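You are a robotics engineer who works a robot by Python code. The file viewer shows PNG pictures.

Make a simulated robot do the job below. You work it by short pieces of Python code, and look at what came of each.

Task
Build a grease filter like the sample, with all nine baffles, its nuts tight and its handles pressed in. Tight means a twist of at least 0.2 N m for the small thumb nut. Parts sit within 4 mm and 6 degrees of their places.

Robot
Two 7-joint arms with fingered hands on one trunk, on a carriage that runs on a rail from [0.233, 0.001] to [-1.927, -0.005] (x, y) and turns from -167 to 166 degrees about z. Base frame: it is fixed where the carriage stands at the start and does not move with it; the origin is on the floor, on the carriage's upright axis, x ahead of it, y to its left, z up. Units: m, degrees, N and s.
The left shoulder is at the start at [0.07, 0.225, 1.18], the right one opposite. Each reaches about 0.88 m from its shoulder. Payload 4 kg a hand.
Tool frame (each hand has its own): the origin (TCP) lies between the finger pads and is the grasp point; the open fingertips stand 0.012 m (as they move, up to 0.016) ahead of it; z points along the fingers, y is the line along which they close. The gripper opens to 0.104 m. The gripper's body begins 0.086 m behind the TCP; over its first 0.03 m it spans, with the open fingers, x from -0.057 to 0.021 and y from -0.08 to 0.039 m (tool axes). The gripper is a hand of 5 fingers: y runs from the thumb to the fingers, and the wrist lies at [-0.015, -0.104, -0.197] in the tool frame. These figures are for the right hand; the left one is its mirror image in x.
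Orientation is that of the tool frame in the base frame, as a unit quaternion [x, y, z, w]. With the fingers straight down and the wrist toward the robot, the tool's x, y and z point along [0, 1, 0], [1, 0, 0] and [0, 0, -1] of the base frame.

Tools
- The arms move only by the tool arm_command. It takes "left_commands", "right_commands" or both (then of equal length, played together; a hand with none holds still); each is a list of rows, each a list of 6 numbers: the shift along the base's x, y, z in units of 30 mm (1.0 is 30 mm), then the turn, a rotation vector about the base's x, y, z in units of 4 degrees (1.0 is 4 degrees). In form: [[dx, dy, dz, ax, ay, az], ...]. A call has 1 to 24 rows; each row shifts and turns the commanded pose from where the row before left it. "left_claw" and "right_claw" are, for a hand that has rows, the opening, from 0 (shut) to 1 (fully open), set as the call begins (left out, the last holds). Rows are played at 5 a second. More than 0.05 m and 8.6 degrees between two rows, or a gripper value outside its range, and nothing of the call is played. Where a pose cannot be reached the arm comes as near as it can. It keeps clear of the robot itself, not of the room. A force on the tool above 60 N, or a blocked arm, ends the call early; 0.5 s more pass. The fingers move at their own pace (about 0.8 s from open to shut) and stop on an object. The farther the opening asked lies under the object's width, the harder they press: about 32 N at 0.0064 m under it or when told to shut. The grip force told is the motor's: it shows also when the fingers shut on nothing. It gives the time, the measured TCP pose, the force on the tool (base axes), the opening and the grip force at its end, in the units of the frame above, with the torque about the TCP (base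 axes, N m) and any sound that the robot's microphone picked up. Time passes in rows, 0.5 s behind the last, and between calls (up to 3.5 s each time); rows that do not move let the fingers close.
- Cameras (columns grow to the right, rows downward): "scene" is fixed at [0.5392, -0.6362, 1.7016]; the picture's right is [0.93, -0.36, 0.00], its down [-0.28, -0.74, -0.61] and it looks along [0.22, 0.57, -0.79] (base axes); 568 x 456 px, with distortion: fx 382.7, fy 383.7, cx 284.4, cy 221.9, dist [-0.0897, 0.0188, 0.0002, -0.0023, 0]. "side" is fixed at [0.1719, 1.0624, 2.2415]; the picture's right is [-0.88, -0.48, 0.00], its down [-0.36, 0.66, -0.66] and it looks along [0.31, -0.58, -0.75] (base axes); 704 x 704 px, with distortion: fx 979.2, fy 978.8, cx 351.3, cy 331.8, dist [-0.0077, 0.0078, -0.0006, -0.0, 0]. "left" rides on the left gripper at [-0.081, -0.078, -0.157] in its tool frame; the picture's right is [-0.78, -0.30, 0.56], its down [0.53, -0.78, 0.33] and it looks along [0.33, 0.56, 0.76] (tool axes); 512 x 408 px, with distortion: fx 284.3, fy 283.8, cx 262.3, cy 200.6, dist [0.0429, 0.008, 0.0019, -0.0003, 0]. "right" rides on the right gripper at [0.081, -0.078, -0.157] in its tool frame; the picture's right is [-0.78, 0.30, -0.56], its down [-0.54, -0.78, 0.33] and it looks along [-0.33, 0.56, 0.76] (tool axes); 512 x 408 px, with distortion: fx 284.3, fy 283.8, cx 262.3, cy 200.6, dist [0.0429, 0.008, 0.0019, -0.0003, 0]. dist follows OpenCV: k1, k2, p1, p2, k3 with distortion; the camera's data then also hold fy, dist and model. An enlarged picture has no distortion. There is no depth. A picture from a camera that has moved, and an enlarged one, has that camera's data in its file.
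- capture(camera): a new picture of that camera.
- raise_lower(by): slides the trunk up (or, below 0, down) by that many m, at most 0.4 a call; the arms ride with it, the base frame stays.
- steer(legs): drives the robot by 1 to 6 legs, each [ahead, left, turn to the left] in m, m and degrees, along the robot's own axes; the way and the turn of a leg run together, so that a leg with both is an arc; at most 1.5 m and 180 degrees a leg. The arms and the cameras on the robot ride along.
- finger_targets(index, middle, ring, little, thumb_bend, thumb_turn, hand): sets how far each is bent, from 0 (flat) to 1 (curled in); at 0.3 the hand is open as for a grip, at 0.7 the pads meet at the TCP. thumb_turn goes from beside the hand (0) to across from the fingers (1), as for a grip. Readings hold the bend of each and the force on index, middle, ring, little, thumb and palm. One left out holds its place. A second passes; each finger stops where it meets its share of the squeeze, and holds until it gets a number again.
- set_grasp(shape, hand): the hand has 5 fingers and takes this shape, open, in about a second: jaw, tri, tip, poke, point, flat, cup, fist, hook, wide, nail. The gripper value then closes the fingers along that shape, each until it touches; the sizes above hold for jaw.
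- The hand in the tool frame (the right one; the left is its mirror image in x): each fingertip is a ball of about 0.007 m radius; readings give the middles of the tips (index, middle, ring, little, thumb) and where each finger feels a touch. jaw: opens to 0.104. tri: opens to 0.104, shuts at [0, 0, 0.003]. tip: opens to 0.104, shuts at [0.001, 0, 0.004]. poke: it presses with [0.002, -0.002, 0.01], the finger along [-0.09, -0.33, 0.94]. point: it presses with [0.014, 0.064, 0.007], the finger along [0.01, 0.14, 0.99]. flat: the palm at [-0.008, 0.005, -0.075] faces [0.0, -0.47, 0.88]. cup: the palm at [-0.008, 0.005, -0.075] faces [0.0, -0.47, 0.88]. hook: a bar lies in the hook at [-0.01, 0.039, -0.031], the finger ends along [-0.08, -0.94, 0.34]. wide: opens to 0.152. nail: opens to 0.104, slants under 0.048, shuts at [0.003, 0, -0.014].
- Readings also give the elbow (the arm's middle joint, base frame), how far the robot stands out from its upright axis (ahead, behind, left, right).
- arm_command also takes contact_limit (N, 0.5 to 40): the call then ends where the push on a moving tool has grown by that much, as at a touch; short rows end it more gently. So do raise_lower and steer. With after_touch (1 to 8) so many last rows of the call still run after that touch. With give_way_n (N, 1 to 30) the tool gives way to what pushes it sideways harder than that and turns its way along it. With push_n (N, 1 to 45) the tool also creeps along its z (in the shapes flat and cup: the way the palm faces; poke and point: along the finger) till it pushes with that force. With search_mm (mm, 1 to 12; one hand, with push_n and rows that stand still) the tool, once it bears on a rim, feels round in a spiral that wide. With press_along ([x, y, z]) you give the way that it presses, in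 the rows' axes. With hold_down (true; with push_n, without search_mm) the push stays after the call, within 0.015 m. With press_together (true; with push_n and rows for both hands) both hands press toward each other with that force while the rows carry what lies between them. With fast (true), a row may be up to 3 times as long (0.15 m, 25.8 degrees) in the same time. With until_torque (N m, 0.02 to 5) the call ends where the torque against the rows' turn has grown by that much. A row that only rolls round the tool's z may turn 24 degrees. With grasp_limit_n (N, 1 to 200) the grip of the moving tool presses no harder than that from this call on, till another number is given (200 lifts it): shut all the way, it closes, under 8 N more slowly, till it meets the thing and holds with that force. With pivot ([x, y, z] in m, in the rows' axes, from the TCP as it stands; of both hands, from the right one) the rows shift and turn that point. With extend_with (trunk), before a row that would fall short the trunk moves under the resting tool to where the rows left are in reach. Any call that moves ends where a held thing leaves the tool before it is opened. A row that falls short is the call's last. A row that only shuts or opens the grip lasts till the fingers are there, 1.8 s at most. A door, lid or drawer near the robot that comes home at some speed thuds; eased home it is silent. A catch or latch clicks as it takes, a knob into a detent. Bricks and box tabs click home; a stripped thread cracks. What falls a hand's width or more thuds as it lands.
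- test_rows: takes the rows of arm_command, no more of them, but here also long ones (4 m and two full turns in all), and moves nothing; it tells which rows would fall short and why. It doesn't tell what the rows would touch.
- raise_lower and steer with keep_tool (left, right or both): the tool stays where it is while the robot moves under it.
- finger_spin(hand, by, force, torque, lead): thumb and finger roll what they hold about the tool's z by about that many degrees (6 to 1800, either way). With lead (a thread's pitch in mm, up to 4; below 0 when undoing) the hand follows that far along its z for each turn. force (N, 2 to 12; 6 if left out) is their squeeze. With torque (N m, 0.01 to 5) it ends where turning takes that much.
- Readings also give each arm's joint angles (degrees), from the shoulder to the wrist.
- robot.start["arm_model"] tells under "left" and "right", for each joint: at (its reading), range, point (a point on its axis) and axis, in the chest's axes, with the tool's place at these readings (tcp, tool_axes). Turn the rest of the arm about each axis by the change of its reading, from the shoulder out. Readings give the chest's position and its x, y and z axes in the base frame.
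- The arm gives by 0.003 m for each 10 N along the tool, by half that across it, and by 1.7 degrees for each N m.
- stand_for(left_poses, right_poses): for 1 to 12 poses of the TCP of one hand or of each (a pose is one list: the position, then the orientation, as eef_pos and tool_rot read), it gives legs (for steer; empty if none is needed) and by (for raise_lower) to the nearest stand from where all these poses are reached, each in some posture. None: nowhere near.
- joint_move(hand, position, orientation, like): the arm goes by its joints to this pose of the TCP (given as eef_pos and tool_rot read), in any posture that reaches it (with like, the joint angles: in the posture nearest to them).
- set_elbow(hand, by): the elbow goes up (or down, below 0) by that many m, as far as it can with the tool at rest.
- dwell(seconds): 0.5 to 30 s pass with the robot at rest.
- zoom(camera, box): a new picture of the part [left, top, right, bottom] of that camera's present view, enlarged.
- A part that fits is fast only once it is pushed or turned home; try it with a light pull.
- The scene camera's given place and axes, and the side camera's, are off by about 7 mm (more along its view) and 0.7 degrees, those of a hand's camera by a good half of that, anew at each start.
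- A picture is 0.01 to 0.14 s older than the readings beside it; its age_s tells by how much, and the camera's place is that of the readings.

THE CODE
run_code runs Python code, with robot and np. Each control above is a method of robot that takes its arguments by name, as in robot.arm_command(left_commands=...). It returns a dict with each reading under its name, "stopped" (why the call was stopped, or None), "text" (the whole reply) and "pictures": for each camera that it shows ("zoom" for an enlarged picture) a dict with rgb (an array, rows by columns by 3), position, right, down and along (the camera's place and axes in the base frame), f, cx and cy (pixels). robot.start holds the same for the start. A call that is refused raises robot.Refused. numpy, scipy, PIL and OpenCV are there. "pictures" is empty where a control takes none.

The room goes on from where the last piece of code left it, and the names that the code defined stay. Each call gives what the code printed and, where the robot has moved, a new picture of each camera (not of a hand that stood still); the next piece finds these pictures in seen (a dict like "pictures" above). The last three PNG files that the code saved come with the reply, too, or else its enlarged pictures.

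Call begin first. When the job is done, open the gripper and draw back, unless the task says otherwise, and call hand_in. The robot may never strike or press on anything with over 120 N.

Request:
begin()

```text
The code runs in /workdir/runs/start0.
time: 0.0
left_eef_pos: [0.5175, 0.2117, 1.1155]
left_tool_rot: [0.708, 0.707, 0.0, 0.0]
left_wrist_force: [0.1, -0.4, -0.5]
left_wrist_torque: [0.01, 0.02, -0.02]
left_gripper_width: 0.1037
left_finger_force: 0.0
left_shape: jaw
left_bend: [0.3, 0.3, 0.3, 0.3, 0.3, 0.97]
left_finger forces: [0.0, 0.0, 0.1, 0.1, 0.0, 0.0]
left_fingertips: [[-0.0065, 0.058, 0.0031], [0.0107, 0.0593, 0.0044], [0.0279, 0.0592, -0.0003], [0.0426, 0.0566, -0.0186], [0.0003, -0.0588, 0.0024]]
left_joint angles: [68.0, 42.4, -35.5, 119.5, 56.5, -112.6, 49.8]
left_elbow: [0.3154, 0.4457, 1.102]
right_eef_pos: [0.5433, -0.2505, 1.1454]
right_tool_rot: [0.707, 0.707, 0.0, -0.001]
right_wrist_force: [-0.6, 0.3, 0.0]
right_wrist_torque: [0.01, 0.02, -0.05]
right_gripper_width: 0.1035
right_finger_force: 0.0
right_shape: jaw
right_bend: [0.3, 0.3, 0.3, 0.3, 0.3, 0.97]
right_finger forces: [0.0, 0.0, 0.0, 0.0, 0.0, 0.0]
right_fingertips: [[0.0055, 0.0582, 0.0032], [-0.0112, 0.0588, 0.0043], [-0.0287, 0.0587, 0.0011], [-0.0437, 0.0572, -0.0187], [-0.0005, -0.0587, 0.0024]]
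right_joint angles: [79.8, 51.1, -46.1, 111.4, -114.7, 103.0, -133.6]
right_elbow: [0.2949, -0.4823, 1.1554]
trunk travel left (down, up): [-0.675, 0.265]
robot x, y, heading: [0.0022, -0.0005, -0.1]
stands out: [0.619, 2.147, 0.525, 0.561]
chest position: [0.0003, -0.0001, 1.1786]
chest axes: [[1.0, 0.0, 0.0], [0.0, 1.0, 0.0], [0.0, 0.0, 1.0]]
at 0 s; pictures: scene, right, left, side
```

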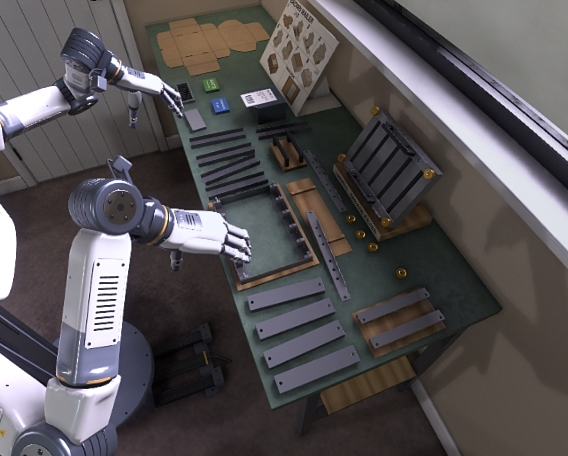

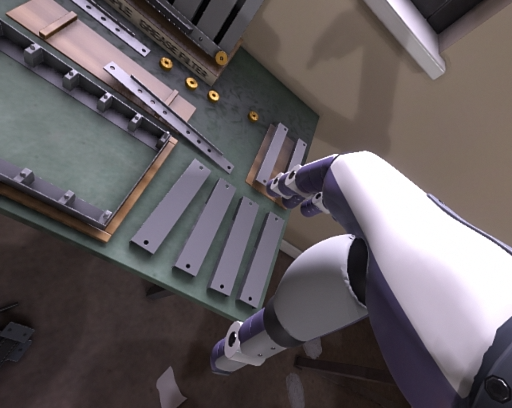

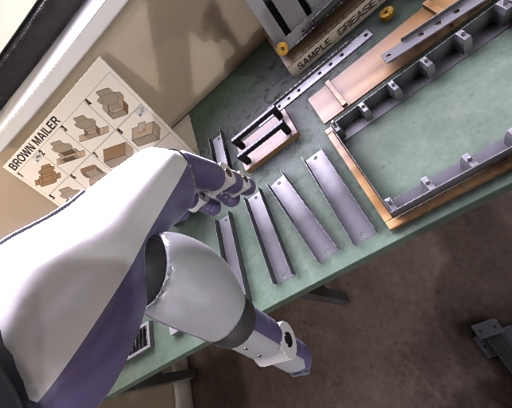

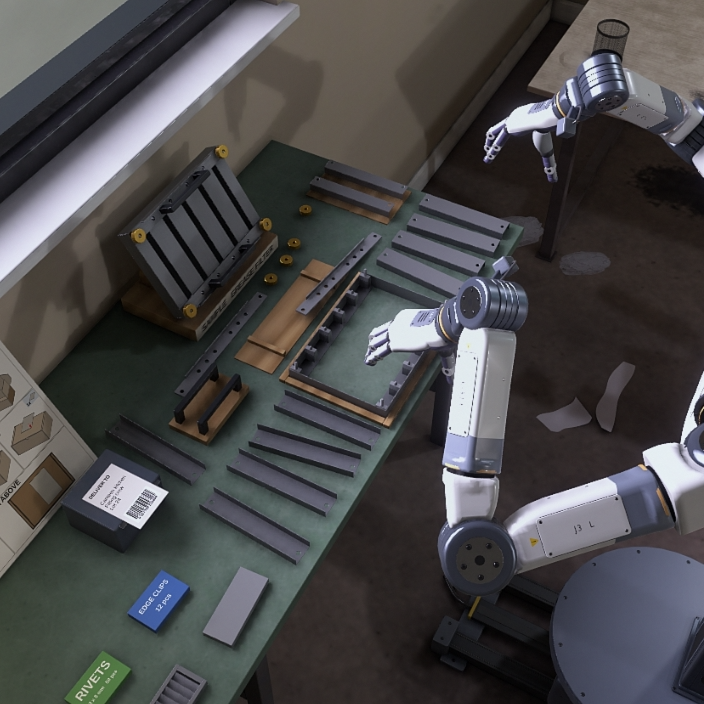

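```python
import time
print(robot.start.keys())
print(robot.start['arm_model'])
for k,v in robot.start['pictures'].items(): print(k,{a:(b if a!='rgb' else b.shape) for a,b in v.items()})
robot.zoom(camera='side',box=[110,130,330,350])
robot.zoom(camera='side',box=[260,250,460,450])
robot.zoom(camera='scene',box=[320,100,460,240])
```

```text
dict_keys(['stopped', 'text', 'time', 'left_eef_pos', 'left_tool_rot', 'left_wrist_force', 'left_wrist_torque', 'left_gripper_width', 'left_finger_force', 'left_shape', 'left_bend', 'left_finger forces', 'left_fingertips', 'left_joint angles', 'left_elbow', 'right_eef_pos', 'right_tool_rot', 'right_wrist_force', 'right_wrist_torque', 'right_gripper_width', 'right_finger_force', 'right_shape', 'right_bend', 'right_finger forces', 'right_fingertips', 'right_joint angles', 'right_elbow', 'trunk travel left (down, up)', 'robot x, y, heading', 'stands out', 'chest position', 'chest axes', 'pictures', 'arm_model'])
{'left': {'at': [67.96, 42.4, -35.45, 119.48, 56.46, -112.61, 49.77], 'range': [[-66.0, 170.0], [-23.0, 147.0], [-147.0, 147.0], [2.0, 144.0], [-164.0, 164.0], [-115.0, 115.0], [-172.0, 172.0]], 'point': [[0.07, 0.155, 0.0], [0.07, 0.225, 0.0], [0.1398, 0.2938, -0.0283], [0.3161, 0.4457, -0.082], [0.3596, 0.381, -0.0127], [0.4129, 0.2277, 0.1322], [0.446, 0.2277, 0.0883]], 'axis': [[0.0, -1.0, 0.0], [0.3752, 0.0, 0.9269], [-0.6845, -0.6743, 0.2771], [0.2915, -0.6016, -0.7437], [-0.2448, 0.7047, -0.6659], [-0.6098, -0.6459, -0.4593], [-0.6017, 0.0001, 0.7987]], 'slides': [False, False, False, False, False, False, False], 'tcp': [0.5173, 0.2127, -0.065], 'tool_axes': [[0.0, 1.0, -0.0001], [1.0, 0.0, -0.0001], [-0.0001, -0.0001, -1.0]]}, 'right': {'at': [79.79, 51.1, -46.08, 111.45, -114.7, 102.97, -133.64], 'range': [[-66.0, 170.0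], [-23.0, 147.0], [-147.0, 147.0], [2.0, 144.0], [-164.0, 164.0], [-115.0, 115.0], [-172.0, 172.0]], 'point': [[0.07, -0.155, 0.0], [0.07, -0.225, 0.0], [0.133, -0.3044, -0.0113], [0.2936, -0.4806, -0.0262], [0.3512, -0.4195, 0.0358], [0.4386, -0.266, 0.1628], [0.4717, -0.266, 0.1189]], 'axis': [[0.0, -1.0, 0.0], [-0.1772, 0.0, -0.9842], [0.618, -0.7783, -0.1113], [-0.4037, -0.4356, 0.8046], [0.4019, 0.7056, 0.5836], [-0.5781, 0.6898, -0.4359], [0.6019, -0.0003, -0.7986]], 'slides': [False, False, False, False, False, False, False], 'tcp': [0.5431, -0.251, -0.0345], 'tool_axes': [[-0.0002, 1.0, -0.0004], [1.0, 0.0002, 0.0001], [0.0001, -0.0004, -1.0]]}}
scene {'position': array([ 0.5392, -0.6362,  1.7016]), 'right': array([ 0.9343, -0.3566,  0.    ]), 'down': array([-0.2812, -0.7367, -0.615 ]), 'along': array([ 0.2193,  0.5745, -0.7886]), 'f': 382.7, 'cx': 284.4, 'cy': 221.9, 'fy': 383.7, 'dist': array([-0.0897,  0.0188,  0.0002, -0.0023,  0.    ]), 'model': 'radial', 'age_s': 0.097, 'rgb': (456, 568, 3)}
right {'position': array([ 0.4641, -0.1687,  1.3029]), 'right': array([ 0.2958, -0.7757,  0.5575]), 'down': array([-0.7763, -0.5353, -0.3329]), 'along': array([ 0.5566, -0.3344, -0.7605]), 'f': 284.3, 'cx': 262.3, 'cy': 200.6, 'fy': 283.8, 'dist': array([ 0.0429,  0.008 ,  0.0019, -0.0003,  0.    ]), 'model': 'radial', 'age_s': 0.108, 'rgb': (408, 512, 3)}
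left {'position': array([0.4408, 0.1319, 1.2731]), 'right': array([-0.2953, -0.7762, -0.5571]), 'down': array([-0.7769,  0.5344, -0.3328]), 'along': array([ 0.5561,  0.3345, -0.7609]), 'f': 284.3, 'cx': 262.3, 'cy': 200.6, 'fy': 283.8, 'dist': array([ 0.0429,  0.008 ,  0.0019, -0.0003,  0.    ]), 'model': 'radial', 'age_s': 0.1, 'rgb': (408, 512, 3)}
side {'position': array([0.1719, 1.0624, 2.2415]), 'right': array([-0.8781, -0.4784,  0.    ]), 'down': array([-0.3603,  0.6613, -0.6579]), 'along': array([ 0.3148, -0.5778, -0.7531]), 'f': 979.2, 'cx': 351.3, 'cy': 331.8, 'fy': 978.8, 'dist': array([-0.0077,  0.0078, -0.0006, -0.    ,  0.    ]), 'model': 'radial', 'age_s': 0.077, 'rgb': (704, 704, 3)}
at 0 s; pictures: 002_zoom.png, 003_zoom.png, 004_zoom.png
```

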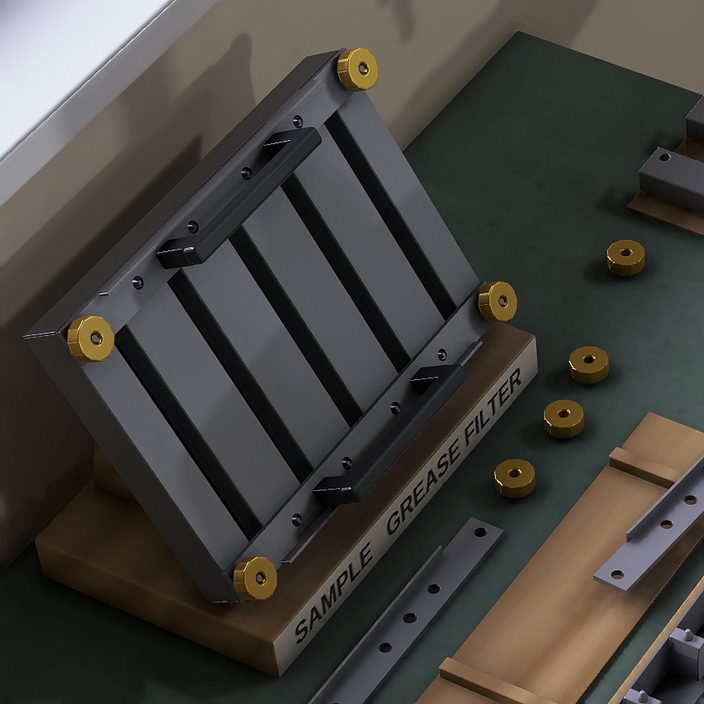

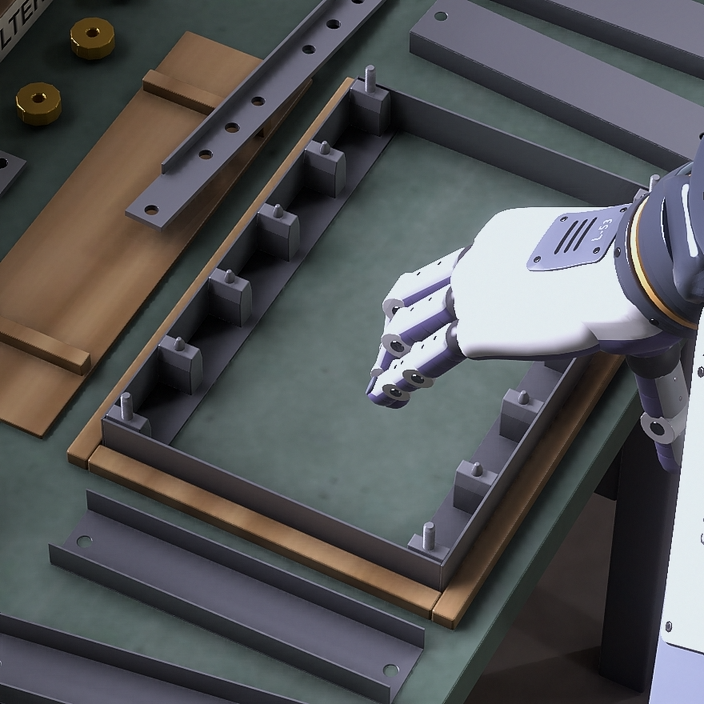

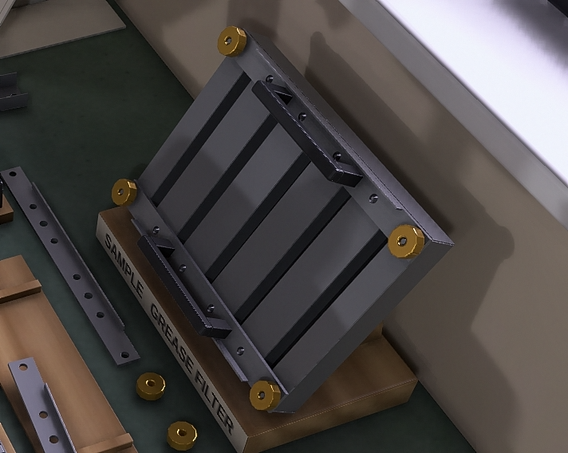

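```python
robot.zoom(camera='side',box=[100,340,300,540])
robot.zoom(camera='side',box=[290,140,530,330])
robot.zoom(camera='side',box=[200,360,400,560])
```

```text
at 0 s; pictures: 005_zoom.png, 006_zoom.png, 007_zoom.png
```

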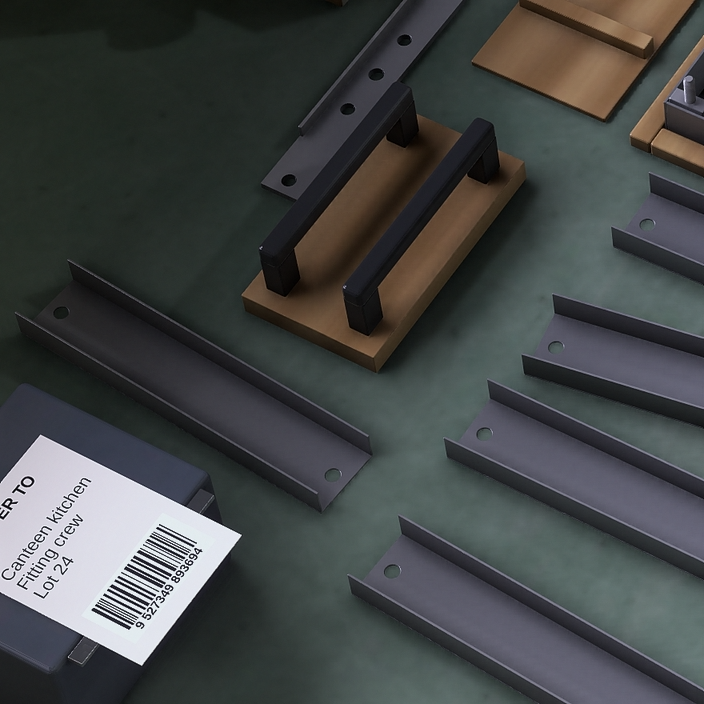

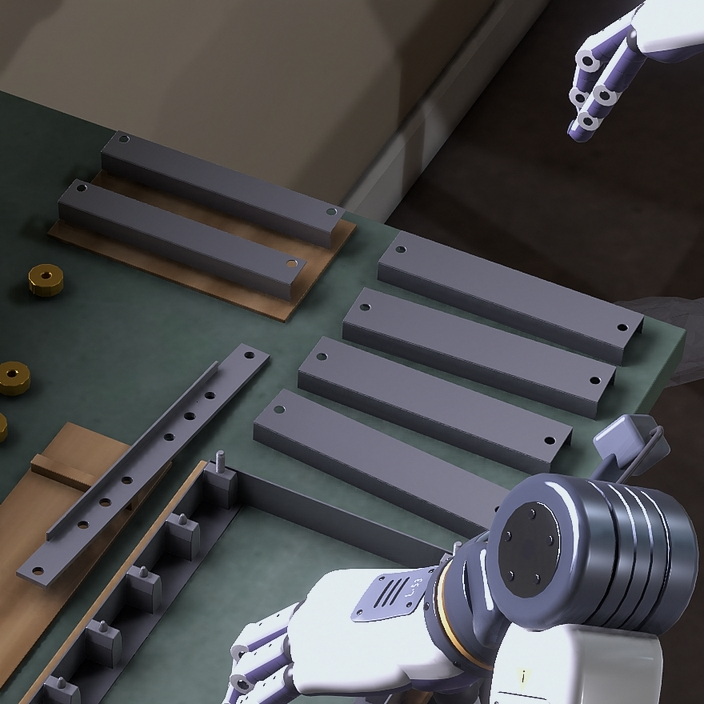

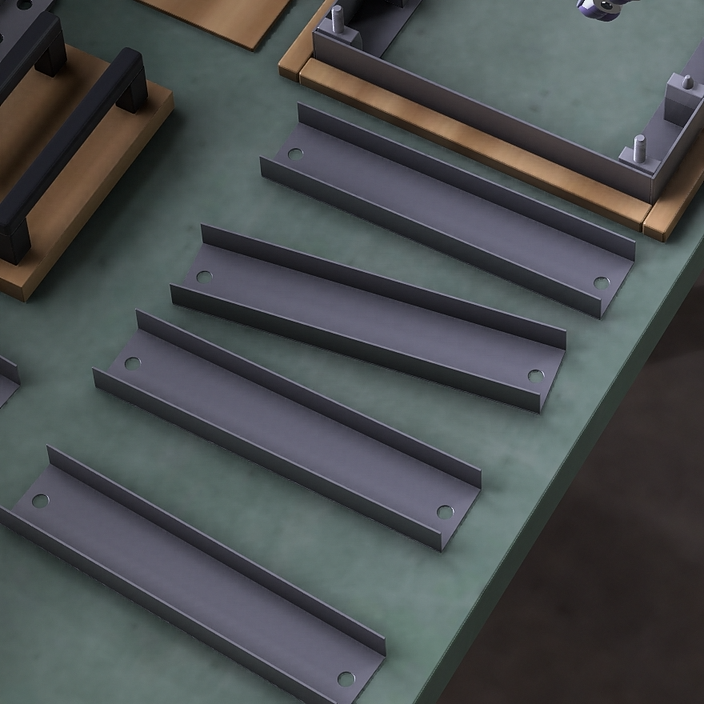

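```python
robot.zoom(camera='right',box=[0,0,240,240])
robot.zoom(camera='left',box=[210,60,350,200])
robot.zoom(camera='left',box=[310,0,512,230])
```

```text
at 0 s; pictures: 008_zoom.png, 009_zoom.png, 010_zoom.png
```

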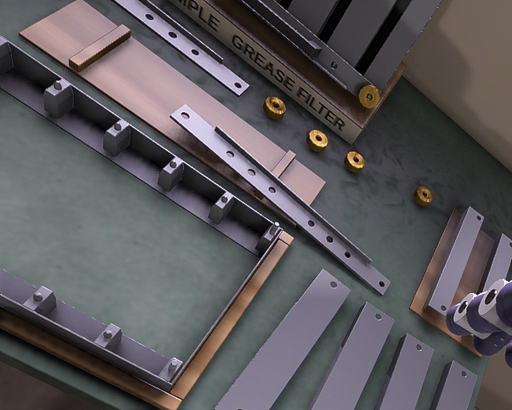

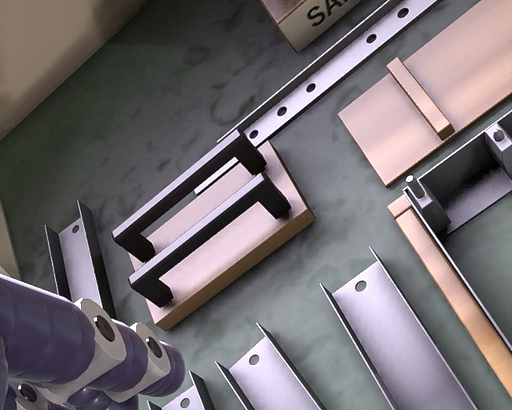

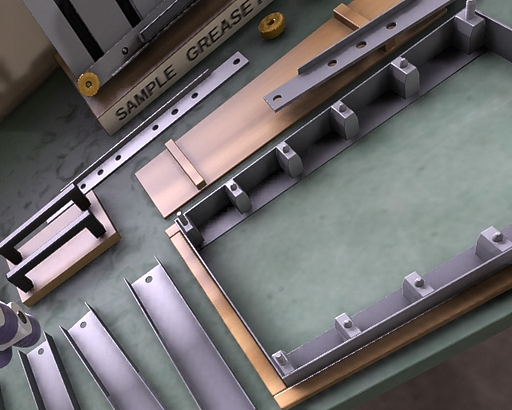

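```python
import cv2, os, json
from scipy.spatial.transform import Rotation as Rot
from PIL import Image, ImageDraw
np.set_printoptions(precision=4,suppress=True,linewidth=150)
def Kof(c): return np.array([[c['f'],0,c['cx']],[0,c.get('fy',c['f']),c['cy']],[0,0,1.]])
def Dof(c):
    d=c.get('dist',None)
    return np.zeros(5) if d is None else np.array(d,float)
def Rof(c): return np.array([c['right'],c['down'],c['along']],float)
def ray(c,u,v):
    n=cv2.undistortPoints(np.array([[[u,v]]],float),Kof(c),Dof(c))[0,0]
    d=Rof(c).T@np.array([n[0],n[1],1.]); return np.array(c['position'],float),d/np.linalg.norm(d)
def proj(c,P):
    P=np.atleast_2d(np.array(P,float)); q=(P-np.array(c['position']))@Rof(c).T
    uv,_=cv2.projectPoints(q,np.zeros(3),np.zeros(3),Kof(c),Dof(c)); return uv[:,0,:]
def onz(c,u,v,z):
    o,d=ray(c,u,v); return o+d*(z-o[2])/d[2]
def tri(obs):
    A=np.zeros((3,3));b=np.zeros(3);rs=[]
    for c,u,v in obs:
        o,d=ray(c,u,v);M=np.eye(3)-np.outer(d,d);A+=M;b+=M@o;rs.append((o,M))
    p=np.linalg.solve(A,b); return p,[float(np.linalg.norm(M@(p-o))) for o,M in rs]
S=robot.start['pictures']
for nm,o in dict(
 nut4=[('scene',401,272),('side',305.5,209),('right',254,116)],
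 nut1=[('scene',351,218),('side',271,278),('right',166,63),('left',387,12)],
 studFR=[('side',365,270),('scene',311,255)],
 ).items():
    print(nm,tri([(S[a],u,v) for a,u,v in o]))
z=robot.zoom(camera='scene',box=[200,160,340,300])
print({a:(b if a!='rgb' else b.shape) for a,b in z['pictures']['zoom'].items()})
print(z['text'])
print(os.listdir('.'))
```

```text
nut4 (array([ 1.0075, -0.273 ,  0.8358]), [0.0022078056483513047, 0.004402956182336539, 0.0046559274304840605])
nut1 (array([ 0.965 , -0.0613,  0.8345]), [0.0014439356628916833, 0.0048852958575667065, 0.005160973706628041, 0.000802919080473917])
studFR (array([ 0.8004, -0.151 ,  0.8623]), [0.0017948860140462259, 0.0017948860140462348])
{'position': array([ 0.5392, -0.6362,  1.7016]), 'right': array([ 0.9343, -0.3566,  0.    ]), 'down': array([-0.2812, -0.7367, -0.615 ]), 'along': array([ 0.2193,  0.5745, -0.7886]), 'f': 1234.1, 'cx': 330.5, 'cy': 200.2, 'age_s': 0.097, 'rgb': (453, 568, 3)}
3.22 times; it has an f, cx and cy of its own
['now.json', '.link', '.new', '.mark', '.shown', 'printed.txt', 'pics']
at 0 s; pictures: 011_zoom.png
```

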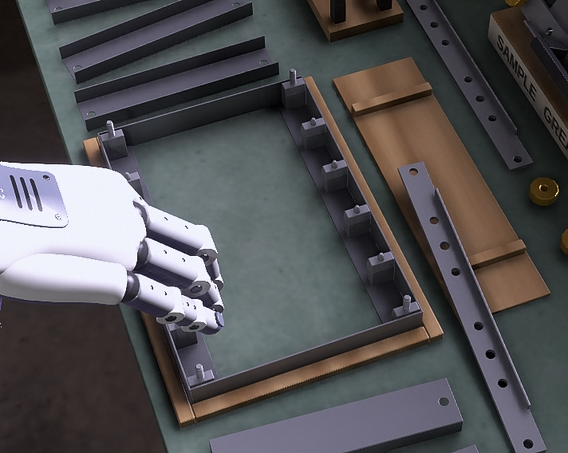

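```python
def topdown(c,x0,x1,y0,y1,z,res=0.001,grid=0.1):
    # image up = +x, left = +y
    H=int(round((x1-x0)/res));W=int(round((y1-y0)/res))
    xs=x1-(np.arange(H)+.5)*res; ys=y1-(np.arange(W)+.5)*res
    X,Y=np.meshgrid(xs,ys,indexing='ij')
    P=np.stack([X,Y,np.full_like(X,z)],-1).reshape(-1,3)
    q=(P-np.array(c['position']))@Rof(c).T
    n=q[:,:2]/q[:,2:3]; k1,k2,p1,p2,k3=Dof(c); r2=(n**2).sum(1)
    f=1+k1*r2+k2*r2**2
    xd=n[:,0]*f+2*p1*n[:,0]*n[:,1]+p2*(r2+2*n[:,0]**2); yd=n[:,1]*f+p1*(r2+2*n[:,1]**2)+2*p2*n[:,0]*n[:,1]
    u=(xd*c['f']+c['cx']).reshape(H,W).astype(np.float32); v=(yd*c.get('fy',c['f'])+c['cy']).reshape(H,W).astype(np.float32)
    u[(q[:,2]<0.01).reshape(H,W)]=-10
    im=cv2.remap(np.ascontiguousarray(c['rgb']),u,v,cv2.INTER_CUBIC)
    if grid:
        for x in np.arange(np.ceil(x0/grid)*grid,x1,grid):
            r=int((x1-x)/res); cv2.line(im,(0,r),(12,r),(255,255,0),1); cv2.putText(im,'%.3g'%x,(14,r+4),0,0.4,(255,255,0),1)
            for y in np.arange(np.ceil(y0/grid)*grid,y1,grid):
                cv2.drawMarker(im,(int((y1-y)/res),r),(255,255,0),cv2.MARKER_CROSS,5,1)
        for y in np.arange(np.ceil(y0/grid)*grid,y1,grid):
            cc=int((y1-y)/res); cv2.line(im,(cc,0),(cc,12),(255,255,0),1); cv2.putText(im,'%.3g'%round(y,4),(cc-12,24),0,0.4,(255,255,0),1)
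    return im
def save(im,name): Image.fromarray(im).save(name)
def gam(im,g=0.7): return (255*(im/255.)**g).astype(np.uint8)
save(gam(topdown(S['side'],0.45,1.3,-0.6,0.8,0.828)),'a.png')
save(gam(topdown(S['scene'],0.45,1.3,-0.6,0.8,0.828)),'b.png')
```

```text
at 0 s; pictures: a.png, b.png
```

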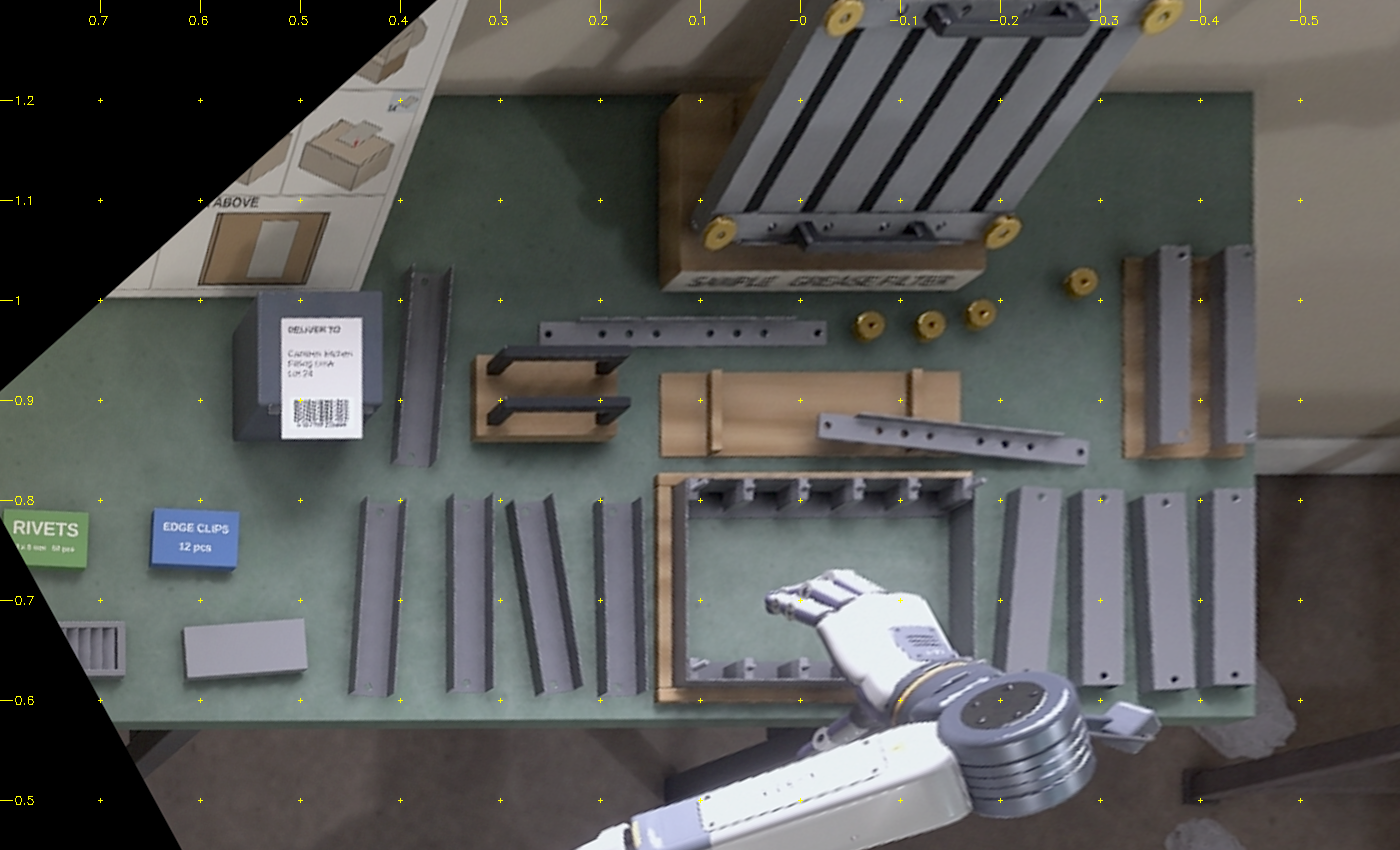

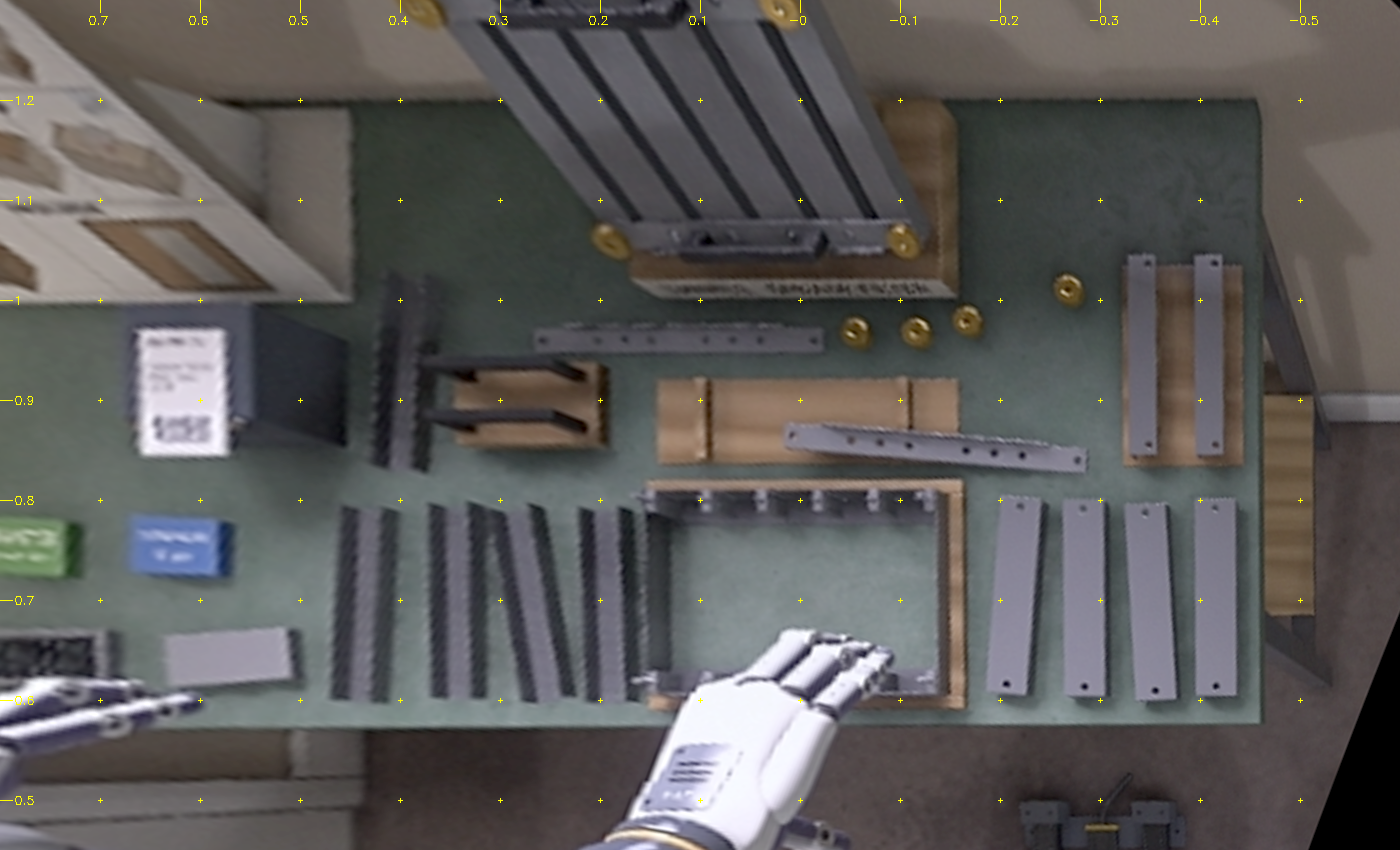

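```python
def Z(cam,box,name=None,g=0.6):
    r=robot.zoom(camera=cam,box=[int(b) for b in box]); c=r['pictures']['zoom']
    if name: save(gam(c['rgb'],g),name)
    return c
c1=Z('side',[110,180,200,270],'a.png')
c2=Z('side',[165,235,255,325],'b.png')
c3=Z('side',[180,135,280,235],'c.png')
```

```text
at 0 s; pictures: a.png, b.png, c.png
```

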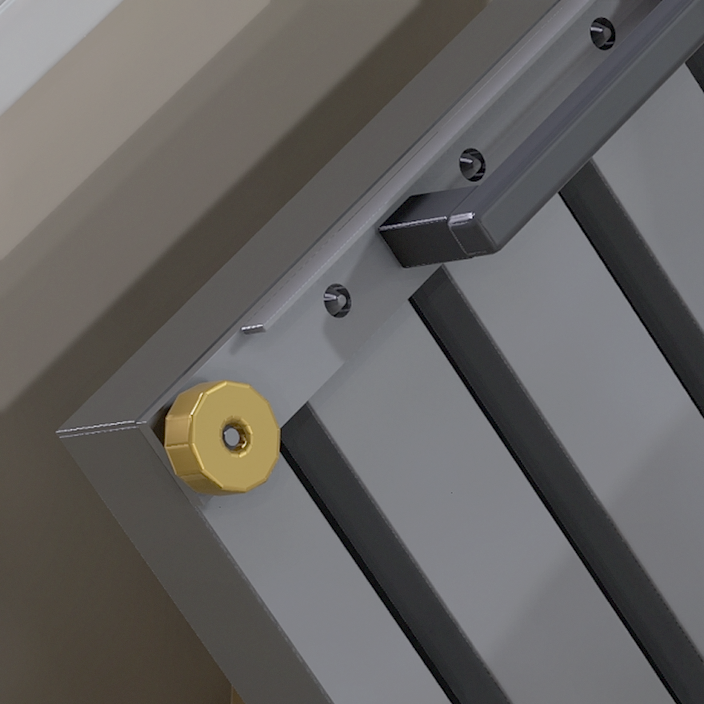

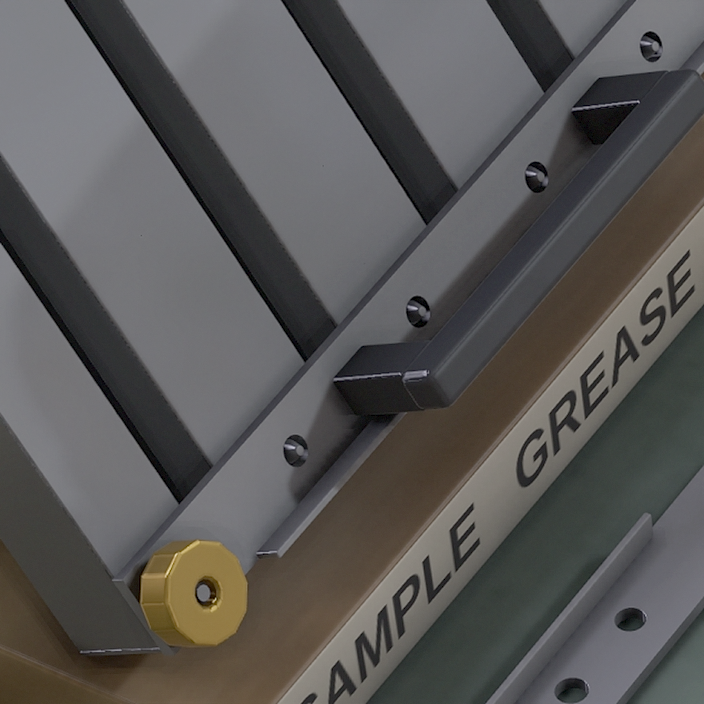

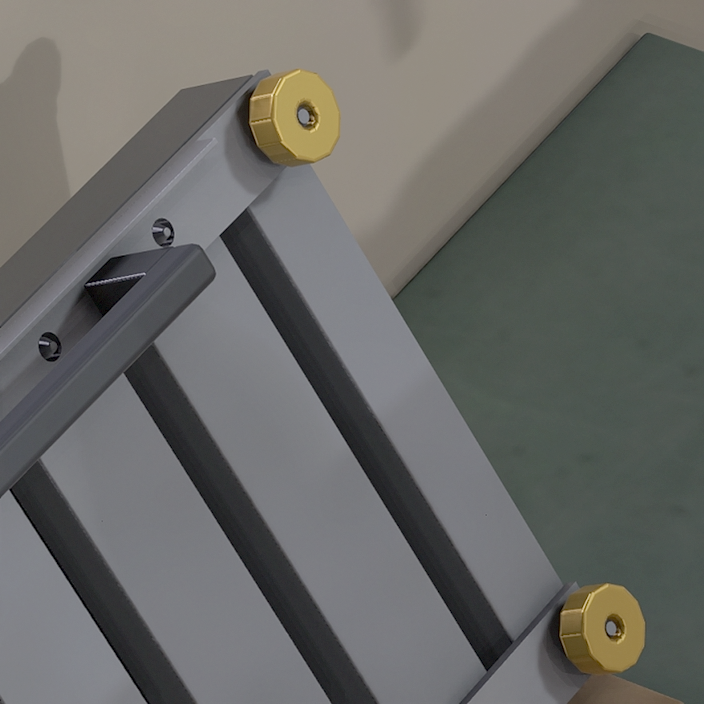

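```python
ST={'last':robot.start}
def upd(r):
    if 'left_eef_pos' in r: ST['last']=r
    return r
def P(h): return np.array(ST['last'][h+'_eef_pos'],float)
def Q(h): return Rot.from_quat(ST['last'][h+'_tool_rot'])
def info(h,r=None):
    r=r or ST['last']
    print(h,'t',r['time'],'pos',np.array(r[h+'_eef_pos']),'F',r[h+'_wrist_force'],'T',r[h+'_wrist_torque'],'w',r[h+'_gripper_width'],'gf',r[h+'_finger_force'],'J',r[h+'_joint angles'],'stop',r['stopped'])
AM=robot.start['arm_model']
def fk(h,q,full=False):
    m=AM[h]; R=np.eye(3); t=np.zeros(3); pts=[];axs=[]
    for i in range(7):
        a=np.array(m['axis'][i]);a=a/np.linalg.norm(a);p=np.array(m['point'][i])
        pts.append(R@p+t);axs.append(R@a)
        Ri=Rot.from_rotvec(a*np.radians(q[i]-m['at'][i])).as_matrix()
        t=R@(p-Ri@p)+t; R=R@Ri
    pos=R@np.array(m['tcp'])+t; Rt=R@np.array(m['tool_axes']).T
    return (pos,Rt,np.array(pts),np.array(axs)) if full else (pos,Rt)
def chest(r=None):
    r=r or ST['last']; return np.array(r['chest position']),np.array(r['chest axes']).T
def ik(h,pos,R,q0,ch=None,it=60):
    c,Rc=ch or chest(); pos=Rc.T@(np.array(pos)-c); Rm=Rc.T@R.as_matrix()
    rg=np.array(AM[h]['range']); q=np.array(q0,float); mid=rg.mean(1); hw=(rg[:,1]-rg[:,0])/2
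    for k in range(it):
        p,Rt,pts,axs=fk(h,q,True)
        e=np.r_[pos-p,0.2*Rot.from_matrix(Rm@Rt.T).as_rotvec()]
        J=np.vstack([np.cross(axs,p-pts).T,0.2*axs.T])
        Ji=J.T@np.linalg.inv(J@J.T+1e-4*np.eye(6))
        g=-0.15*((q-mid)/hw)**5
        dq=Ji@e+((np.eye(7)-Ji@J)@g if k<it-10 else 0)
        dq*=min(1,0.3/np.abs(dq).max()); q=np.clip(q+np.degrees(dq),rg[:,0],rg[:,1])
    return q,np.linalg.norm(e)
def Rdown(yaw):  # yaw 0: tool y = base +x ; yaw 90: tool y = base +y
    return Rot.from_euler('z',yaw,degrees=True)*Rot.from_matrix(np.array([[0,1,0],[1,0,0],[0,0,-1.]]).T)
def mkrows(p0,R0,p1,R1,step=0.03,astep=6.,n=None):
    d=np.array(p1,float)-p0; rv=np.degrees((R1*R0.inv()).as_rotvec())
    n=n or int(max(1,np.ceil(np.linalg.norm(d)/step),np.ceil(np.linalg.norm(rv)/astep)))
    return [list(map(float,np.r_[d/n/0.03,rv/n/4]))]*n
def cmd(h,rows,claw=None,**kw):
    a={h+'_commands':rows}
    if claw is not None: a[h+'_claw']=float(claw)
    return upd(robot.arm_command(**a,**kw))
def goto(h,p,R=None,step=0.03,astep=6.,claw=None,**kw):
    R=R if R is not None else Q(h)
    rows=mkrows(P(h),Q(h),p,R,step,astep)
    for i in range(0,len(rows),24):
        r=cmd(h,rows[i:i+24],claw,**kw)
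        if r['stopped']: print('STOPPED',r['stopped']); break
    return r
def err(h,p,R): return (P(h)-np.array(p))*1000,np.degrees((Q(h)*R.inv()).as_rotvec())
# camera in the tool frame
CT={}
for h in ('left','right'):
    c=S[h];Rt=Rot.from_quat(robot.start[h+'_tool_rot']).as_matrix();p=np.array(robot.start[h+'_eef_pos'])
    CT[h]=(Rt.T@(c['position']-p),Rof(c)@Rt); print(h,CT[h])
    print(fk(h,robot.start[h+'_joint angles'])[0]+chest()[0],p)
print(repr(robot.start['left_eef_pos']),repr(robot.start['left_tool_rot']))
r=robot.stand_for(right_poses=[list(map(float,np.r_[p,Rdown(y).as_quat()])) for p,y in [([1.0,-0.27,0.84],45),([0.7,-0.4,0.84],90),([0.7,0.1,0.86],90),([0.93,-0.4,0.85],90)]])
print(r['text'])
```

```text
left (array([-0.0799, -0.0766, -0.1576]), array([[-0.7766, -0.2942,  0.5571],
       [ 0.5333, -0.7777,  0.3328],
       [ 0.3353,  0.5556,  0.7609]]))
[0.5175 0.2123 1.1136] [0.5175 0.2117 1.1155]
right (array([ 0.082 , -0.0794, -0.1573]), array([[-0.7749,  0.295 , -0.559 ],
       [-0.5358, -0.7758,  0.3332],
       [-0.3355,  0.5577,  0.7592]]))
[ 0.5435 -0.2513  1.144 ] [ 0.5433 -0.2505  1.1454]
[0.5175, 0.2117, 1.1155] [0.708, 0.707, 0.0, 0.0]
legs: None
by: None
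at 0 s; pictures: scene, side
```

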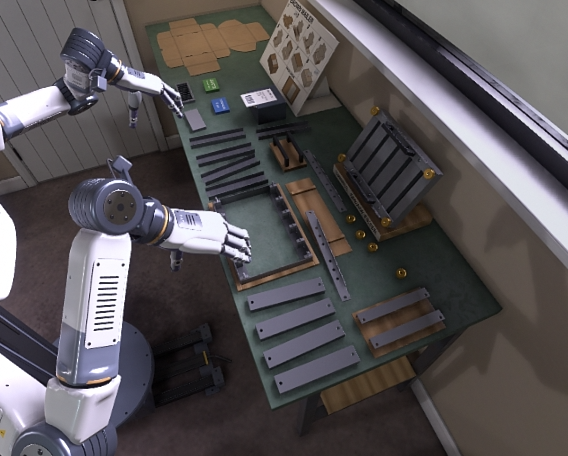

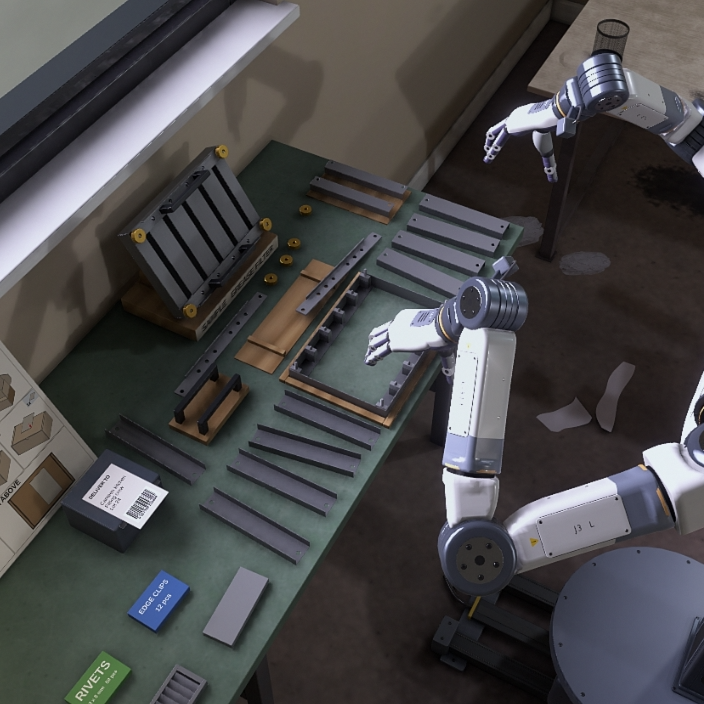

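```python
def reach(h,p,R,ch,q0=None):
    q0=q0 if q0 is not None else ST['last'][h+'_joint angles']
    q,e=ik(h,p,R,q0,ch,80); rg=np.array(AM[h]['range']); m=np.minimum(q-rg[:,0],rg[:,1]-q).min()
    return q,e,m
for cx,cz in [(0.15,1.18),(0.23,1.18),(0.23,1.1),(0.23,1.25)]:
  ch=(np.array([cx,0,cz]),np.eye(3)); print('--',cx,cz)
  for p,ys in [([1.0,-0.27,0.84],[0,45]),([0.7,-0.41,0.85],[90,-90]),([0.7,0.12,0.86],[90]),([0.7,-0.13,0.86],[90,-90]),([0.93,-0.4,0.85],[90,-90]),([0.61,0.0,0.87],[0,180]),([0.97,-0.06,0.84],[0,45])]:
    for y in ys:
        q,e,m=reach('right',p,Rdown(y),ch); print(p,y,np.round(q),'e %.4f m %.0f'%(e,m))
```

```text
-- 0.15 1.18
[1.0, -0.27, 0.84] 0 [  77.   16.  -97.   23.  -92.   36. -165.] e 0.0551 m 7
[1.0, -0.27, 0.84] 45 [  76.   10.  -53.    4.  -85.   54. -172.] e 0.2679 m 0
[0.7, -0.41, 0.85] 90 [  64.   39.  -44.   32.  -89.   96. -172.] e 0.3956 m 0
[0.7, -0.41, 0.85] -90 [  87.   52. -109.   91. -120.   94.  -46.] e 0.0000 m 21
[0.7, 0.12, 0.86] 90 [  71.    6.  -79.   67.  -90.   59. -172.] e 0.1606 m 0
[0.7, -0.13, 0.86] 90 [  57.   34.  -56.   81.  -89.   76. -172.] e 0.2245 m 0
[0.7, -0.13, 0.86] -90 [  95.   12. -119.   83.  -94.   97.  -20.] e 0.0000 m 18
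[0.93, -0.4, 0.85] 90 [  74.   28.  -46.   19.  -90.   88. -169.] e 0.4440 m 3
[0.93, -0.4, 0.85] -90 [  81.   17. -102.   23. -118.   76.  -76.] e 0.0366 m 21
[0.61, 0.0, 0.87] 0 [  92.   17. -114.  119. -136.   80.  -68.] e 0.0000 m 25
[0.61, 0.0, 0.87] 180 [  85.    8. -103.   71.  -58.   94.   60.] e 0.0000 m 21
[0.97, -0.06, 0.84] 0 [  78.   -3. -103.   19. -102.   42. -146.] e 0.0219 m 17
[0.97, -0.06, 0.84] 45 [  77.   -6.  -66.    2.  -85.   46. -172.] e 0.1992 m 0
-- 0.23 1.18
[1.0, -0.27, 0.84] 0 [  81.   29. -100.   50. -106.   40. -148.] e 0.0000 m 24
[1.0, -0.27, 0.84] 45 [  72.   20.  -56.   19.  -89.   57. -172.] e 0.2678 m 0
[0.7, -0.41, 0.85] 90 [  36.   51.  -22.   71.  -89.   98. -172.] e 0.3357 m 0
[0.7, -0.41, 0.85] -90 [  85.   63. -107.  109. -124.   99.  -39.] e 0.0000 m 16
[0.7, 0.12, 0.86] 90 [  79.   14.  -96.   89.  -90.   45. -172.] e 0.0914 m 0
[0.7, -0.13, 0.86] 90 [  52.   46.  -60.  103.  -90.   69. -172.] e 0.1865 m 0
[0.7, -0.13, 0.86] -90 [  99.   15. -122.  101.  -91.   96.   -6.] e 0.0000 m 19
[0.93, -0.4, 0.85] 90 [  77.   26.  -46.    8.  -88.   90. -172.] e 0.4044 m 0
[0.93, -0.4, 0.85] -90 [  83.   25. -106.   41. -115.   85.  -68.] e 0.0000 m 30
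[0.61, 0.0, 0.87] 0 [  97.   10. -120.  130. -135.   86.  -50.] e 0.0000 m 14
[0.61, 0.0, 0.87] 180 [  83.   14. -101.   91.  -61.   87.   73.] e 0.0000 m 28
[0.97, -0.06, 0.84] 0 [  83.   12. -105.   56. -120.   49. -118.] e 0.0000 m 35
[0.97, -0.06, 0.84] 45 [  74.   13.  -82.   41.  -90.   46. -172.] e 0.1077 m 0
-- 0.23 1.1
[1.0, -0.27, 0.84] 0 [  88.   33.  -98.   56. -105.   48. -148.] e 0.0000 m 24
[1.0, -0.27, 0.84] 45 [  82.   16.  -57.   10.  -89.   65. -172.] e 0.2440 m 0
[0.7, -0.41, 0.85] 90 [  40.   52.  -14.   78.  -88.  107. -172.] e 0.3037 m 0
[0.7, -0.41, 0.85] -90 [  99.   65. -111.  113. -116.  105.  -42.] e 0.0000 m 10
[0.7, 0.12, 0.86] 90 [  81.   15.  -86.   93.  -90.   56. -172.] e 0.0800 m 0
[0.7, -0.13, 0.86] 90 [  53.   43.  -48.  107.  -89.   81. -172.] e 0.1627 m 0
[0.7, -0.13, 0.86] -90 [ 111.   15. -122.  105.  -81.   97.   -9.] e 0.0000 m 18
[0.93, -0.4, 0.85] 90 [  83.   27.  -47.   11.  -89.   95. -172.] e 0.3840 m 0
[0.93, -0.4, 0.85] -90 [  92.   28. -108.   47. -112.   91.  -70.] e 0.0000 m 24
[0.61, 0.0, 0.87] 0 [ 110.   12. -113.  134. -120.   84.  -53.] e 0.0000 m 10
[0.61, 0.0, 0.87] 180 [  94.   14. -100.   94.  -50.   89.   75.] e 0.0000 m 26
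[0.97, -0.06, 0.84] 0 [  90.   14. -103.   61. -116.   56. -121.] e 0.0000 m 37
[0.97, -0.06, 0.84] 45 [  81.   16.  -83.   49.  -90.   52. -172.] e 0.0845 m 0
-- 0.23 1.25
[1.0, -0.27, 0.84] 0 [  74.   24. -100.   39. -104.   33. -153.] e 0.0000 m 19
[1.0, -0.27, 0.84] 45 [  68.   15.  -54.   11.  -87.   53. -172.] e 0.2485 m 0
[0.7, -0.41, 0.85] 90 [  37.   48.  -29.   61.  -89.   91. -172.] e 0.3688 m 0
[0.7, -0.41, 0.85] -90 [  74.   59. -106.  103. -129.   93.  -36.] e 0.0000 m 22
[0.7, 0.12, 0.86] 90 [  74.   11. -102.   83.  -90.   38. -172.] e 0.1076 m 0
[0.7, -0.13, 0.86] 90 [  51.   44.  -68.   96.  -90.   60. -172.] e 0.2094 m 0
[0.7, -0.13, 0.86] -90 [  88.   14. -121.   95. -100.   95.   -6.] e 0.0000 m 20
[0.93, -0.4, 0.85] 90 [  71.   25.  -44.    9.  -87.   85. -172.] e 0.4174 m 0
[0.93, -0.4, 0.85] -90 [  75.   19. -105.   27. -116.   78.  -71.] e 0.0000 m 25
[0.61, 0.0, 0.87] 0 [  86.   10. -124.  124. -146.   86.  -51.] e 0.0000 m 18
[0.61, 0.0, 0.87] 180 [  74.   13. -100.   85.  -69.   86.   70.] e 0.0000 m 29
[0.97, -0.06, 0.84] 0 [  76.    8. -107.   46. -123.   43. -119.] e 0.0000 m 31
[0.97, -0.06, 0.84] 45 [  68.    4.  -75.   24.  -89.   43. -172.] e 0.1601 m 0
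at 0 s; pictures: none, as the robot has not moved
```

```python
r=upd(robot.steer(legs=[[0.22,0,0]]))
print(r['text'])
```

```text
time: 2.3
left_eef_pos: [0.7392, 0.2133, 1.1157]
left_tool_rot: [0.708, 0.706, 0.0, 0.0]
left_wrist_force: [-0.4, 0.2, 0.0]
left_wrist_torque: [0.0, -0.02, 0.02]
left_gripper_width: 0.1037
left_finger_force: 0.1
left_shape: jaw
left_bend: [0.3, 0.3, 0.3, 0.3, 0.3, 0.97]
left_finger forces: [0.1, 0.0, 0.0, 0.1, 0.0, 0.0]
left_fingertips: [[-0.0065, 0.058, 0.0031], [0.0107, 0.0593, 0.0044], [0.0279, 0.0592, -0.0003], [0.0426, 0.0566, -0.0186], [0.0003, -0.0588, 0.0024]]
left_joint angles: [68.0, 42.4, -35.5, 119.5, 56.5, -112.6, 49.8]
left_elbow: [0.5365, 0.4443, 1.1005]
right_eef_pos: [0.7638, -0.2511, 1.1464]
right_tool_rot: [0.708, 0.706, 0.0, -0.001]
right_wrist_force: [0.3, -0.2, 0.1]
right_wrist_torque: [0.01, -0.02, -0.03]
right_gripper_width: 0.1035
right_finger_force: 0.0
right_shape: jaw
right_bend: [0.3, 0.3, 0.3, 0.3, 0.3, 0.97]
right_finger forces: [0.0, 0.0, 0.0, 0.0, 0.1, 0.0]
right_fingertips: [[0.0055, 0.0582, 0.0032], [-0.0112, 0.0588, 0.0043], [-0.0287, 0.0587, 0.0011], [-0.0437, 0.0572, -0.0187], [-0.0005, -0.0587, 0.0024]]
right_joint angles: [79.8, 51.1, -46.1, 111.4, -114.7, 103.0, -133.6]
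right_elbow: [0.5141, -0.4805, 1.1524]
trunk travel left (down, up): [-0.675, 0.265]
robot x, y, heading: [0.218, -0.0027, -0.2]
stands out: [0.618, 2.369, 0.525, 0.561]
chest position: [0.2212, 0.0015, 1.1802]
chest axes: [[1.0, -0.0013, 0.0007], [0.0013, 1.0, -0.0001], [-0.0007, 0.0001, 1.0]]
at 2 s; pictures: scene, right, left, side
```

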